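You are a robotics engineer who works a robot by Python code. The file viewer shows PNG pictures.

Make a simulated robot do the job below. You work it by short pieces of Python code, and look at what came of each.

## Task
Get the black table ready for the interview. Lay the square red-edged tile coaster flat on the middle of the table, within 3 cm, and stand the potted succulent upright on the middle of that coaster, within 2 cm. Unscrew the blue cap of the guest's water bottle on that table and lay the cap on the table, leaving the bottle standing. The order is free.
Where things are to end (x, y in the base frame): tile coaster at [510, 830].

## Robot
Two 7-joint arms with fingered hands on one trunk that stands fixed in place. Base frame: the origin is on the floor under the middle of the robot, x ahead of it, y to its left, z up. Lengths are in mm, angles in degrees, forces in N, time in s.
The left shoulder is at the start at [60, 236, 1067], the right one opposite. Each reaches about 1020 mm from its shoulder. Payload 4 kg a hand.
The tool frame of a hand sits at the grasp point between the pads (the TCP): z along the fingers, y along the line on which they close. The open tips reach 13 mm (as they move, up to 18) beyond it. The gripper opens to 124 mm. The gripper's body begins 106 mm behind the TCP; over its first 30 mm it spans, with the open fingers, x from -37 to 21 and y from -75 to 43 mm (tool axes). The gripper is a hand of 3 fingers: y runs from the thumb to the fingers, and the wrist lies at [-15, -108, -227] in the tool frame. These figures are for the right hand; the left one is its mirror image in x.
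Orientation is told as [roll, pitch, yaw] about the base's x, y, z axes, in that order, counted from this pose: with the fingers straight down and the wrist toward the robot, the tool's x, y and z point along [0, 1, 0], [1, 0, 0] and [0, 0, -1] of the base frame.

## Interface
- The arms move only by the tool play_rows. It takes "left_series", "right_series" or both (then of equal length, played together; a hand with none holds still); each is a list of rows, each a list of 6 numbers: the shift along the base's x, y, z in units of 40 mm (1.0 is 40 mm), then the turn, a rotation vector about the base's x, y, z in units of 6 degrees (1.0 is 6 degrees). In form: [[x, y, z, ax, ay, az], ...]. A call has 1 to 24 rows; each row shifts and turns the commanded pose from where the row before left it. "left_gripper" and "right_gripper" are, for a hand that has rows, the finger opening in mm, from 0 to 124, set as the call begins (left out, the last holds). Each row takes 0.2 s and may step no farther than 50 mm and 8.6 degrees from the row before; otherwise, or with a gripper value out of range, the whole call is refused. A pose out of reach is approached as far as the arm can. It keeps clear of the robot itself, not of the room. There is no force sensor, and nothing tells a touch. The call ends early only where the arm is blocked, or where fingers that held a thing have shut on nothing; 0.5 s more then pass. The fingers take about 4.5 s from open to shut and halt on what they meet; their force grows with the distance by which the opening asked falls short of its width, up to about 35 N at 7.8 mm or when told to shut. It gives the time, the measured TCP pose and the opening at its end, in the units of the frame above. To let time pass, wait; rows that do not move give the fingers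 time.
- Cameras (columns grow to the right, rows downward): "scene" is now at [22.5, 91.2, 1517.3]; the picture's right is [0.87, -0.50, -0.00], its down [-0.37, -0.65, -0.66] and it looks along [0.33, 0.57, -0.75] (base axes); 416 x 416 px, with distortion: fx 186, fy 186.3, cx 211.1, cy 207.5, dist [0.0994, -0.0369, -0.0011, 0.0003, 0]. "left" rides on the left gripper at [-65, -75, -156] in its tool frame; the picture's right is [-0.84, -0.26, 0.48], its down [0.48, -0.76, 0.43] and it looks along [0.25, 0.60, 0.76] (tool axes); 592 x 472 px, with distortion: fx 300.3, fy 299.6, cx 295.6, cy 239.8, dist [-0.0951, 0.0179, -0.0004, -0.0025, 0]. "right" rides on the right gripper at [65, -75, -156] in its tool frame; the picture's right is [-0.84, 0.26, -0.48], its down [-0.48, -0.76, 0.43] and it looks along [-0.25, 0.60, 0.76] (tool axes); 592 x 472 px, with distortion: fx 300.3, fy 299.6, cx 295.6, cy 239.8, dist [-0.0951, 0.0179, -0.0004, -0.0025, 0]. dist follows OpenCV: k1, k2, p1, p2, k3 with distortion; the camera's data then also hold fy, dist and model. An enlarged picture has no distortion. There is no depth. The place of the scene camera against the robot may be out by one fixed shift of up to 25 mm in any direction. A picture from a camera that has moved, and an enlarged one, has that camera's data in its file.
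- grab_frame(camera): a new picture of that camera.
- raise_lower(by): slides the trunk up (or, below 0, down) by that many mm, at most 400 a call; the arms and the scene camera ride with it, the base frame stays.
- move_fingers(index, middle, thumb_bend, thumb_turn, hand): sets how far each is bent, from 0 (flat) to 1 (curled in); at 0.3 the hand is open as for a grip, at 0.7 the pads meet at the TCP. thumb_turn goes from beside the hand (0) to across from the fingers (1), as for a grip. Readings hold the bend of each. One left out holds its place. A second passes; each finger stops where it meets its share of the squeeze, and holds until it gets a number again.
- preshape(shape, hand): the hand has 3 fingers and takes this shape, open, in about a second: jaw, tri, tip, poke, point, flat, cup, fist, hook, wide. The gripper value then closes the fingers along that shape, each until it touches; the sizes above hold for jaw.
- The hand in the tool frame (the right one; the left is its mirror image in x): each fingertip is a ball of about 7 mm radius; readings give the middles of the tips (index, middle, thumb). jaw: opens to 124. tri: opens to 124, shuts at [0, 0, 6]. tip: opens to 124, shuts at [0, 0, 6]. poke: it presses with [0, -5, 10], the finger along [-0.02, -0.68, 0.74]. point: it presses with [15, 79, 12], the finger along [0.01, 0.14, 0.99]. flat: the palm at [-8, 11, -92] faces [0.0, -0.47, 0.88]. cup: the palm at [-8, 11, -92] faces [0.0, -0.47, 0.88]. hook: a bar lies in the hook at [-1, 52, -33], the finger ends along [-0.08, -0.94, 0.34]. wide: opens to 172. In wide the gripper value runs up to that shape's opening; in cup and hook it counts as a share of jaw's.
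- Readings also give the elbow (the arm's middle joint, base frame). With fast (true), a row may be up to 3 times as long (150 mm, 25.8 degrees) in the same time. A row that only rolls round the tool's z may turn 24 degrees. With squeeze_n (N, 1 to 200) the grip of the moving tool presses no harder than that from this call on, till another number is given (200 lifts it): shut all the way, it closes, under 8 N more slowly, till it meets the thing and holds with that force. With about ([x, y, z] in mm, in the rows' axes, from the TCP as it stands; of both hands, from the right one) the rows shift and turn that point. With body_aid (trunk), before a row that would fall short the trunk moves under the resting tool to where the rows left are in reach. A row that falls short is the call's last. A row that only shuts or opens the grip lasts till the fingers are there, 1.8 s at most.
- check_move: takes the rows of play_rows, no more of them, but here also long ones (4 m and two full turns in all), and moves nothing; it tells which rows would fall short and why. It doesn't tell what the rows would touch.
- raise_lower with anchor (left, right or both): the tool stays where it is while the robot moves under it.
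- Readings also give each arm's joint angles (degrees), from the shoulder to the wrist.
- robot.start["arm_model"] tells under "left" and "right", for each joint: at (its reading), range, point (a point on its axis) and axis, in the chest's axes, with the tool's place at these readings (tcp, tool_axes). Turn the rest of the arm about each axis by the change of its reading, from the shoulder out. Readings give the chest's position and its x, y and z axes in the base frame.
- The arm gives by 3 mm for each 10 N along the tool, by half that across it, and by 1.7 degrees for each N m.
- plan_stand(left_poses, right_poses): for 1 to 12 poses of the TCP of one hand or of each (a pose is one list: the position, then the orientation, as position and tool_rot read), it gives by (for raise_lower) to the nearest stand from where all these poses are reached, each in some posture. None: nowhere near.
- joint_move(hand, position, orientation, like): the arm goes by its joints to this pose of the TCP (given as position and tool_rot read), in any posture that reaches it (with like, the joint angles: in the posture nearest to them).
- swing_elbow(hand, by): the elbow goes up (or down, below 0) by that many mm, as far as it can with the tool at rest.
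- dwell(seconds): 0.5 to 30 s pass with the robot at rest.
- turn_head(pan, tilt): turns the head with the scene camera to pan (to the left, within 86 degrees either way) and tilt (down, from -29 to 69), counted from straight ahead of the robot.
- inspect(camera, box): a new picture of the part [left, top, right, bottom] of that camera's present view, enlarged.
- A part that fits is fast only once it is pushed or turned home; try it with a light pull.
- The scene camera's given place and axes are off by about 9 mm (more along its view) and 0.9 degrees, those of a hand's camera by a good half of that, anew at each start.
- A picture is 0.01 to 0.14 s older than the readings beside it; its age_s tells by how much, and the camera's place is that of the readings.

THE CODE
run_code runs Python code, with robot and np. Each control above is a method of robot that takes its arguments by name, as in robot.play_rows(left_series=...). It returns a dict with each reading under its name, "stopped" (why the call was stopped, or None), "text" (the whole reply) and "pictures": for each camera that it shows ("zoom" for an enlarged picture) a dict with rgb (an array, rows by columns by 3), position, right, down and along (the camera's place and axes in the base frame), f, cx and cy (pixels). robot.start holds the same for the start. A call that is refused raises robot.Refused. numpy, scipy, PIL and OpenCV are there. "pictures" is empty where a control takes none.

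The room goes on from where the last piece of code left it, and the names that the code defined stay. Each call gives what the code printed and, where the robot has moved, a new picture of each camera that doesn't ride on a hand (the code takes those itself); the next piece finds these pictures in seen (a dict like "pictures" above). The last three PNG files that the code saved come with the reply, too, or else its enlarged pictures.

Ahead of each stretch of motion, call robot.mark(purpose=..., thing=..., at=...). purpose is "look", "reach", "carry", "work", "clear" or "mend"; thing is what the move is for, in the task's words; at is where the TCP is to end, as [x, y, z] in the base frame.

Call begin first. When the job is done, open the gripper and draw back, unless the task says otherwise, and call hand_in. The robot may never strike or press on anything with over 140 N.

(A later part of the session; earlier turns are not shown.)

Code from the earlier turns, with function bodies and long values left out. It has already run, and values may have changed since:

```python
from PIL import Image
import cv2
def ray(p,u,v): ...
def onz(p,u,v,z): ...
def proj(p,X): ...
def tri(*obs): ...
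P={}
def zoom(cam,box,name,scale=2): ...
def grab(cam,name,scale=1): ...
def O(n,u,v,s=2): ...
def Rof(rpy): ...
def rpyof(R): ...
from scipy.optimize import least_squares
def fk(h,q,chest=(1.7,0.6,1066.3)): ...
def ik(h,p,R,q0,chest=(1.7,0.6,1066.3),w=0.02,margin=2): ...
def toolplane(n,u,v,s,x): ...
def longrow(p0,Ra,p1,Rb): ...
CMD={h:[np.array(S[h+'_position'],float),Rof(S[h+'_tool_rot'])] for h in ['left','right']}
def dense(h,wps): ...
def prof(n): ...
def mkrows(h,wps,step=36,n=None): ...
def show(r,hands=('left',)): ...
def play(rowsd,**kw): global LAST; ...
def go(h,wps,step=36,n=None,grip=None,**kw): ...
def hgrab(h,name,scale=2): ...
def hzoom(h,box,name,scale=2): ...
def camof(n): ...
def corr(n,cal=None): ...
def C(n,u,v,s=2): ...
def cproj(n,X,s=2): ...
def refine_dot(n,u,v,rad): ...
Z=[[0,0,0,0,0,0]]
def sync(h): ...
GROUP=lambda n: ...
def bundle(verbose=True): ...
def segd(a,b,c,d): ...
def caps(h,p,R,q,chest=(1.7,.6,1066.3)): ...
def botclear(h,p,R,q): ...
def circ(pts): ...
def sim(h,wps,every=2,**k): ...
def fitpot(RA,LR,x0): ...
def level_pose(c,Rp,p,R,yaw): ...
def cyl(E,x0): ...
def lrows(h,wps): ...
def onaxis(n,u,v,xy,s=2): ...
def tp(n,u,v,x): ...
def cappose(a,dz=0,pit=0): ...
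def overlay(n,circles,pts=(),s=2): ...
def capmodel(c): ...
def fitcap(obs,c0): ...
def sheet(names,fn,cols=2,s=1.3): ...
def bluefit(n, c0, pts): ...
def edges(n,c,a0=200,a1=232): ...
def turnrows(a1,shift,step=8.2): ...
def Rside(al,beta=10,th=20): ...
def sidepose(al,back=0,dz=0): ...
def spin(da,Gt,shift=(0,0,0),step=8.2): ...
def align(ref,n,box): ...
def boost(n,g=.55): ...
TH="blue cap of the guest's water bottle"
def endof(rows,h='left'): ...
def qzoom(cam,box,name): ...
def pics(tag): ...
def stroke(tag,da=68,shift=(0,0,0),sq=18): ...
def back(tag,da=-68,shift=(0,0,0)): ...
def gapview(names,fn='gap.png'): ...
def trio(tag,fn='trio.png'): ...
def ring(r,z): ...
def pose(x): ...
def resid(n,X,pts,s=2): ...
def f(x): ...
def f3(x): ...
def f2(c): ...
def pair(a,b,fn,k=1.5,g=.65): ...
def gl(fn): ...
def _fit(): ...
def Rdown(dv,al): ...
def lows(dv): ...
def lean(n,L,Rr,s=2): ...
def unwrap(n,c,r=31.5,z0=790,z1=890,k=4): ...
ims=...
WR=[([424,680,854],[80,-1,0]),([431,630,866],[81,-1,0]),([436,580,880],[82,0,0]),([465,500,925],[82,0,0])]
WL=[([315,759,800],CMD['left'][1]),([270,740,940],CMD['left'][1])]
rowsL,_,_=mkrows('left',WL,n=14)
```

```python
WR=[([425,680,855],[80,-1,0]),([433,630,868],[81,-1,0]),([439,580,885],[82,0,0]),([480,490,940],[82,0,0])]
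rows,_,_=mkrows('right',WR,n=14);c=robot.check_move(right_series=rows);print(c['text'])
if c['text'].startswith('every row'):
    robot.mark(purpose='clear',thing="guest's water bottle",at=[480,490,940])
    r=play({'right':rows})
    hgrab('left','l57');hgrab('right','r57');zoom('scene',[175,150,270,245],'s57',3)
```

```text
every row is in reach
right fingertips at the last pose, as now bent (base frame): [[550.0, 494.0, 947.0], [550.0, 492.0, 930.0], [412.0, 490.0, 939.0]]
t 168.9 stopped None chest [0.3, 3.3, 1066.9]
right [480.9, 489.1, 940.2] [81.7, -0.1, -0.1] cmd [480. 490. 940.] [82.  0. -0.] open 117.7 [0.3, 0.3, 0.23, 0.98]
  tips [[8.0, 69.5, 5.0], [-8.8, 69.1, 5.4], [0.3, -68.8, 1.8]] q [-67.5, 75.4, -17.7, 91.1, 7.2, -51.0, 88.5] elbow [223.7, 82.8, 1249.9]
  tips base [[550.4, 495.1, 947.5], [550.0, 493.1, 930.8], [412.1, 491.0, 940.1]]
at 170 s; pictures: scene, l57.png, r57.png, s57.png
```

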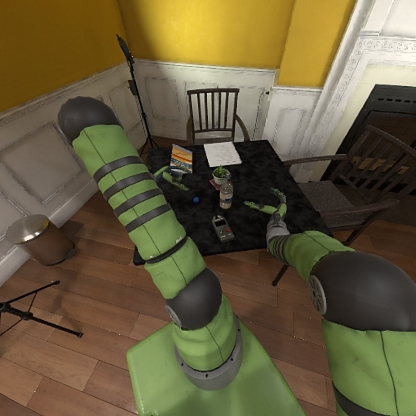

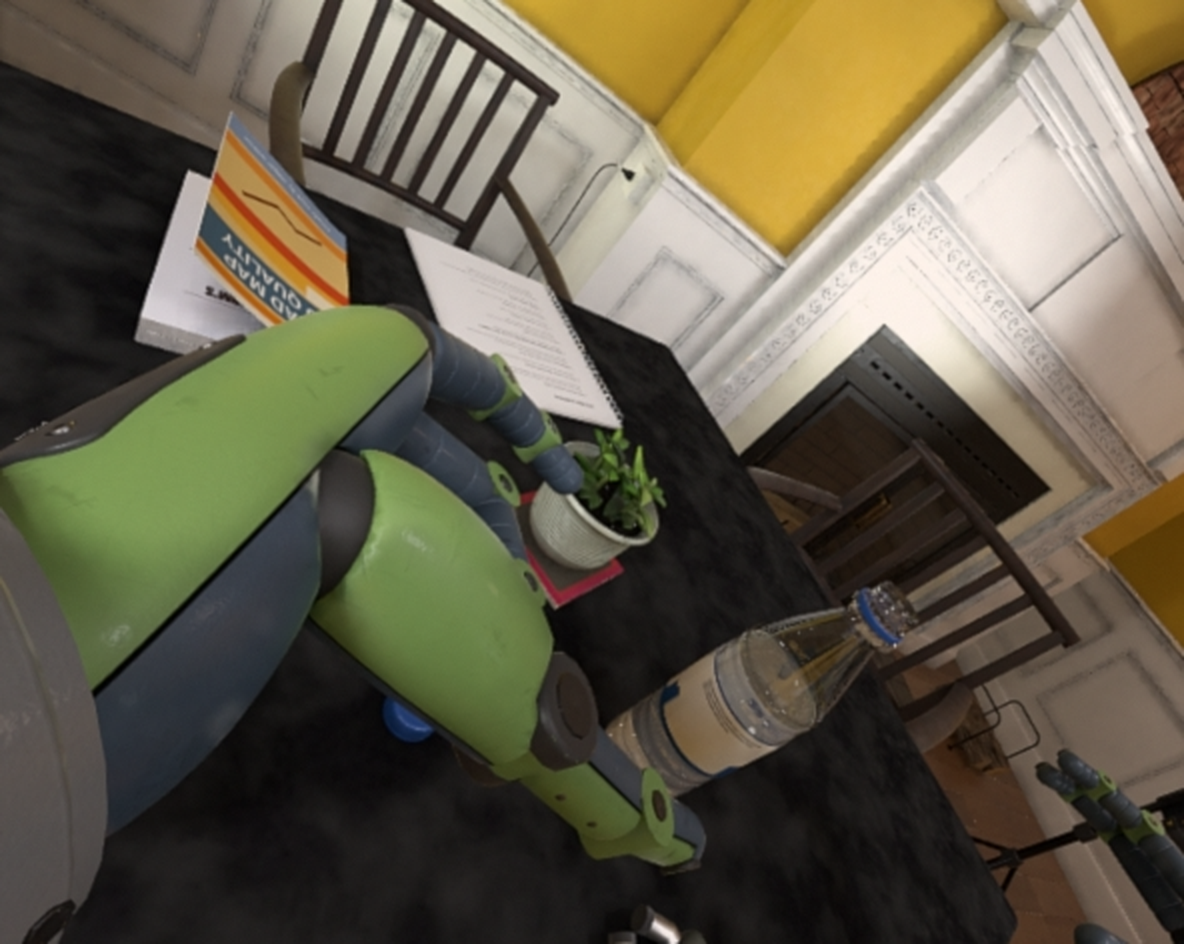

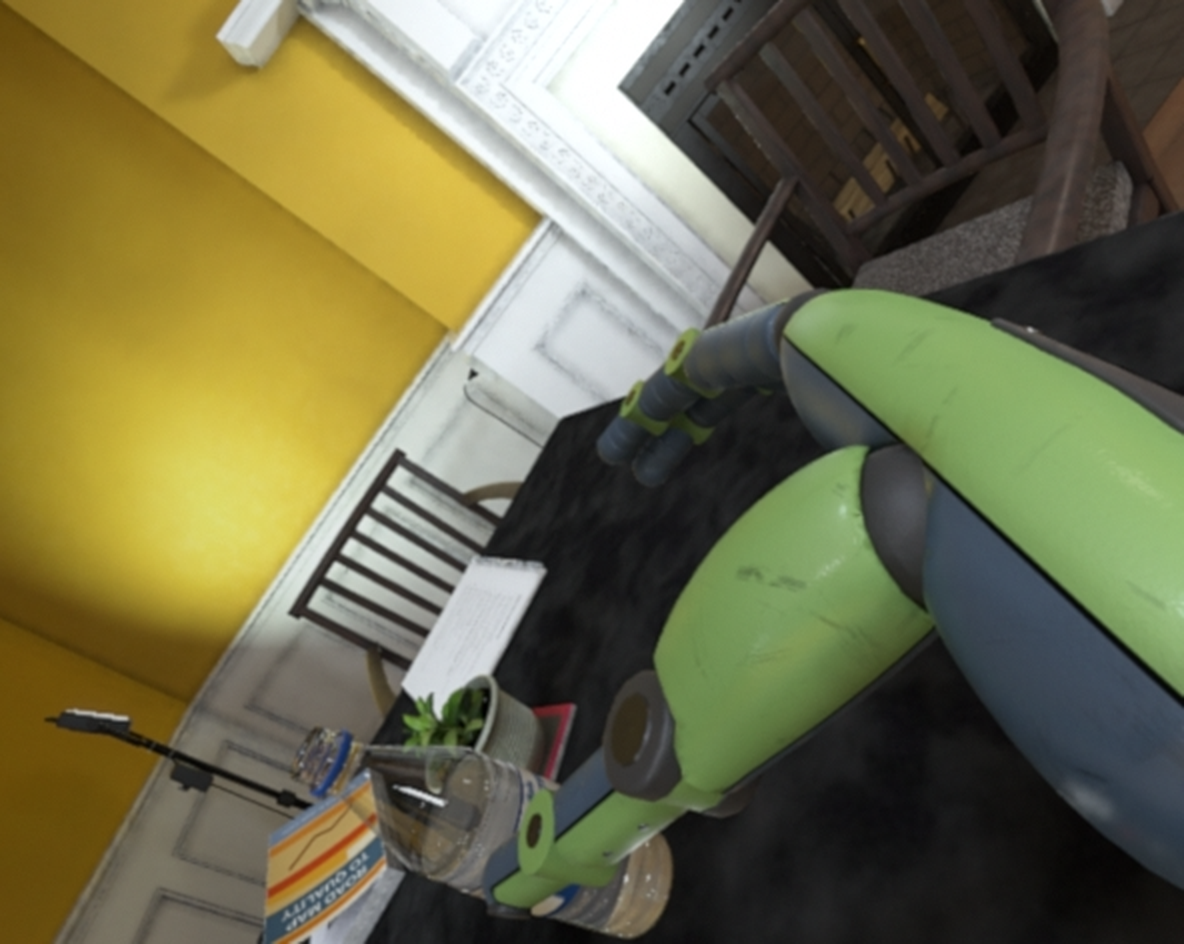

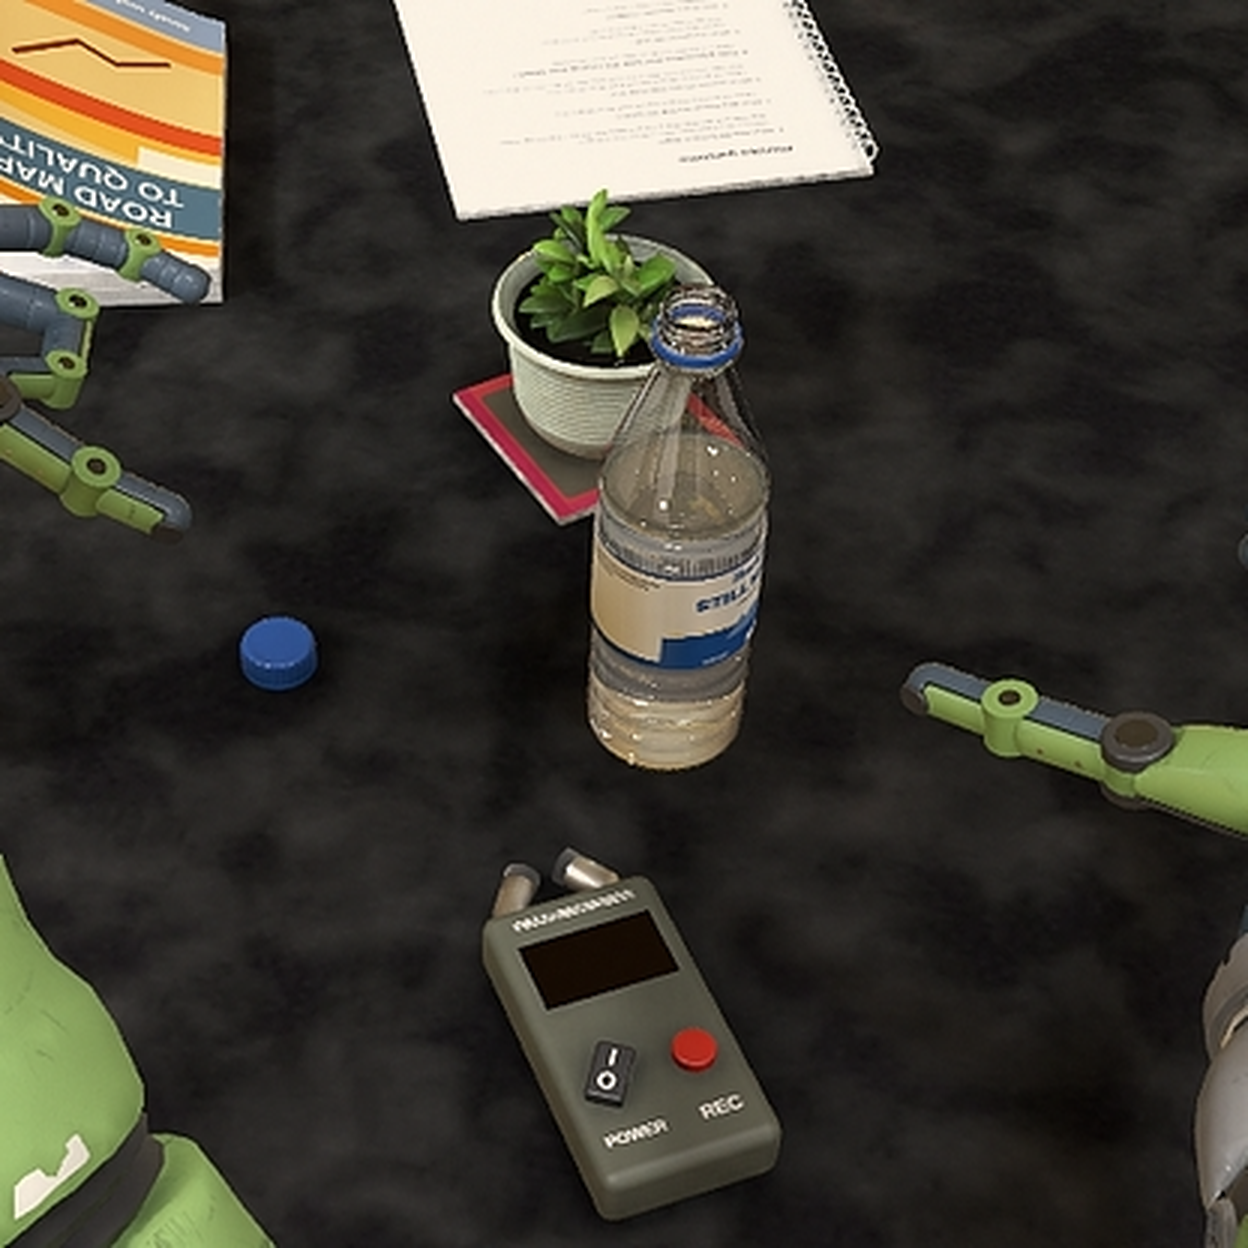

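```python
a_=onz(*C('l51',589,378),755.8);b_=onz(*C('l51',696,509),755.8);c_=onz(*C('l51',755,481),755.8)
print('coaster corners',a_,b_,c_,'centre',(a_+c_)/2)
print('scene corners',onz(*C('s57',453,393,3),755.8),onz(*C('s57',560,517,3),755.8),'right cam',onz(*C('r57',574,704),755.8))
def _pot():
    rim={'s57':([(492,300),(500,272),(525,250),(640,236),(690,258),(505,333),(545,362),(600,377),(645,375)],3),'l51':([(690,305),(700,296),(820,415),(810,427),(740,385),(705,340)],2)}
    def ff(x):
        out=[]
        for n,(pts,sc) in rim.items(): out+=resid(n,np.r_[ring(x[3],0),ring(x[3],-3)]+x[:3],pts,sc)
        return out
    ss=least_squares(ff,[509,830,824,50]);print('pot rim',ss.x,np.abs(ss.fun).max())
_pot()
print('bottle mouth',tri(C('s57',699,305,3),C('l57',900,605)),'cap',onz(*C('s57',278,643,3),763))
def topv(n,z,x0,x1,y0,y1,k=4):
    xs,ys=np.meshgrid(np.arange(x0,x1,1/k),np.arange(y1,y0,-1/k));uv=cproj(n,np.c_[xs.ravel(),ys.ravel(),np.full(xs.size,z)],1).reshape(*xs.shape,2).astype(np.float32)
    return cv2.remap(P[n]['rgb'],uv[...,0],uv[...,1],cv2.INTER_CUBIC)
qzoom('scene',[203,208,243,248],'s58')
Image.fromarray(np.concatenate([topv(n,790,240,400,410,620) for n in('sc','s58')],1)).save('rec.png')
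now=robot.grab_frame(camera='scene')['pictures']['scene']['rgb']
Image.fromarray(np.concatenate([cv2.resize(i[80:300,110:350],None,fx=3.5,fy=3.5,interpolation=cv2.INTER_CUBIC) for i in(P['s0']['rgb'],now)],1)).save('all.png')
```

```text
coaster corners [456.6 877.6 755.8] [457.  781.9 755.8] [555.8 781.  755.8] centre [506.2 829.3 755.8]
scene corners [458.7 879.4 755.8] [458.1 782.  755.8] right cam [556.1 780.6 755.8]
pot rim [511.  831.5 821.5  50.4] 3.4111169973462157
bottle mouth (array([435.8, 661.5, 962.5]), [np.float64(1.3259835542446554), np.float64(1.3259835542447853)]) cap [311.5 768.6 763. ]
at 172 s; pictures: rec.png, all.png
```

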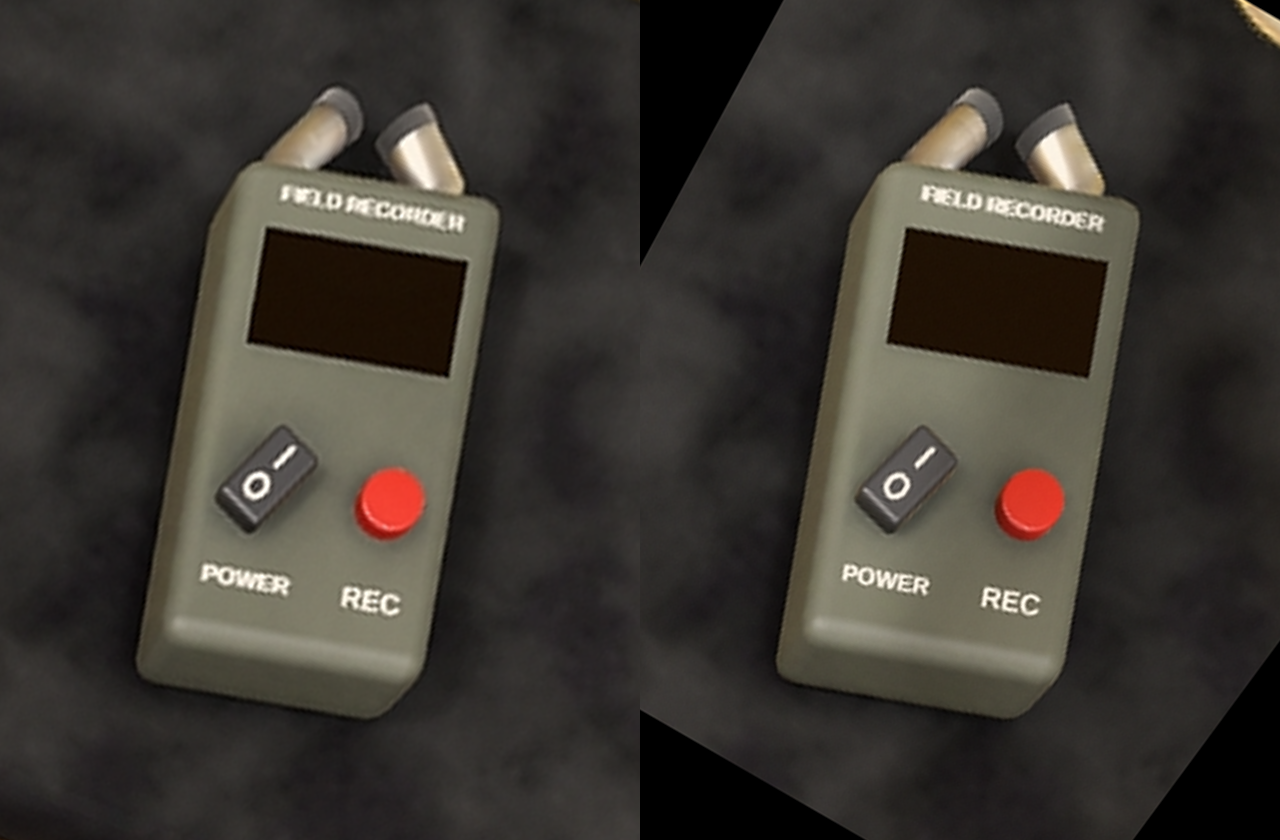

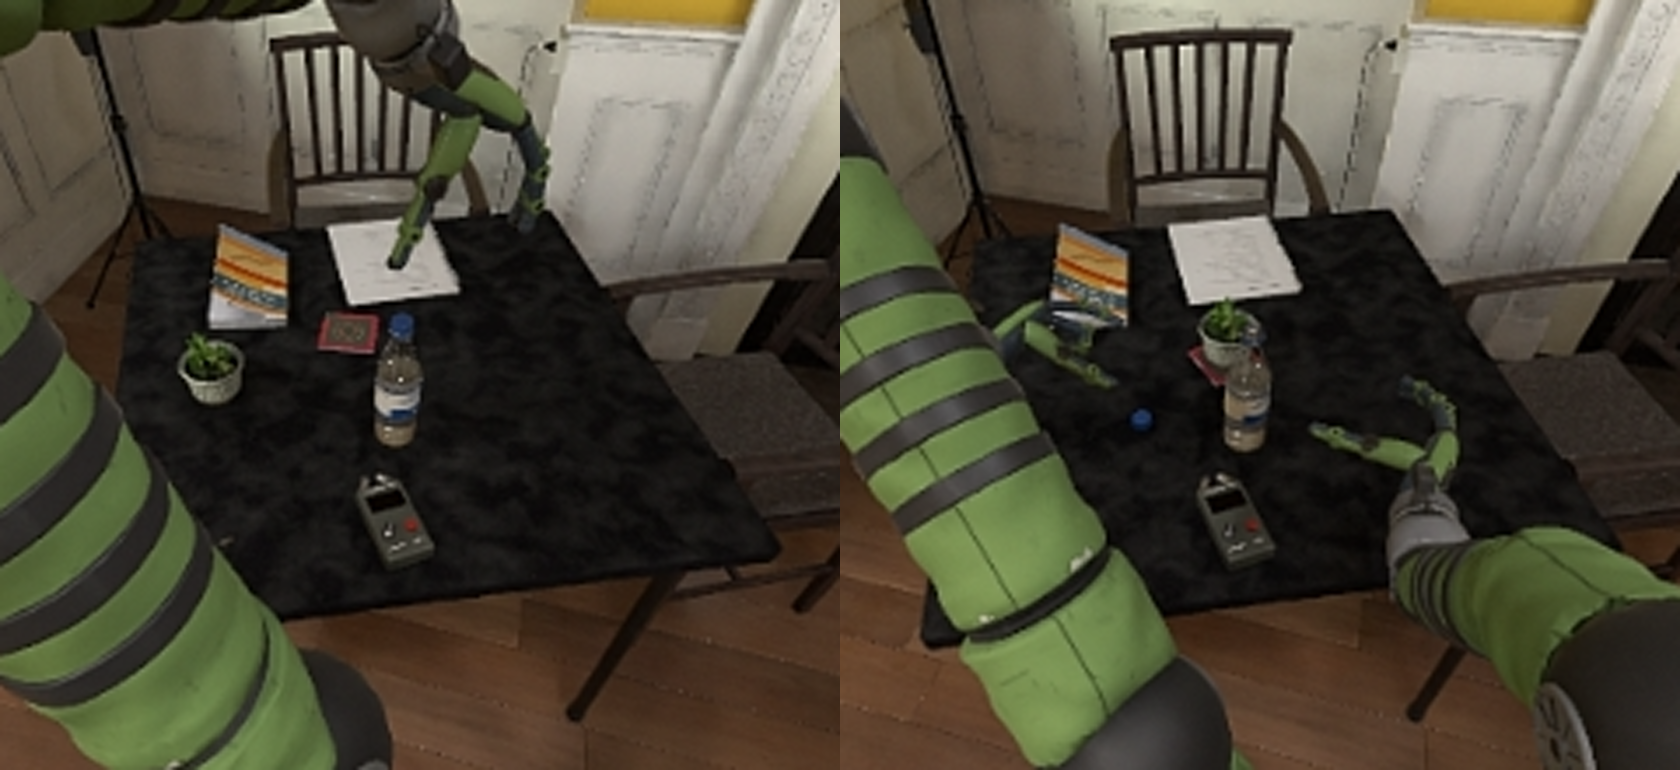

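Request:
hand_in()

```text
Handed in.
```

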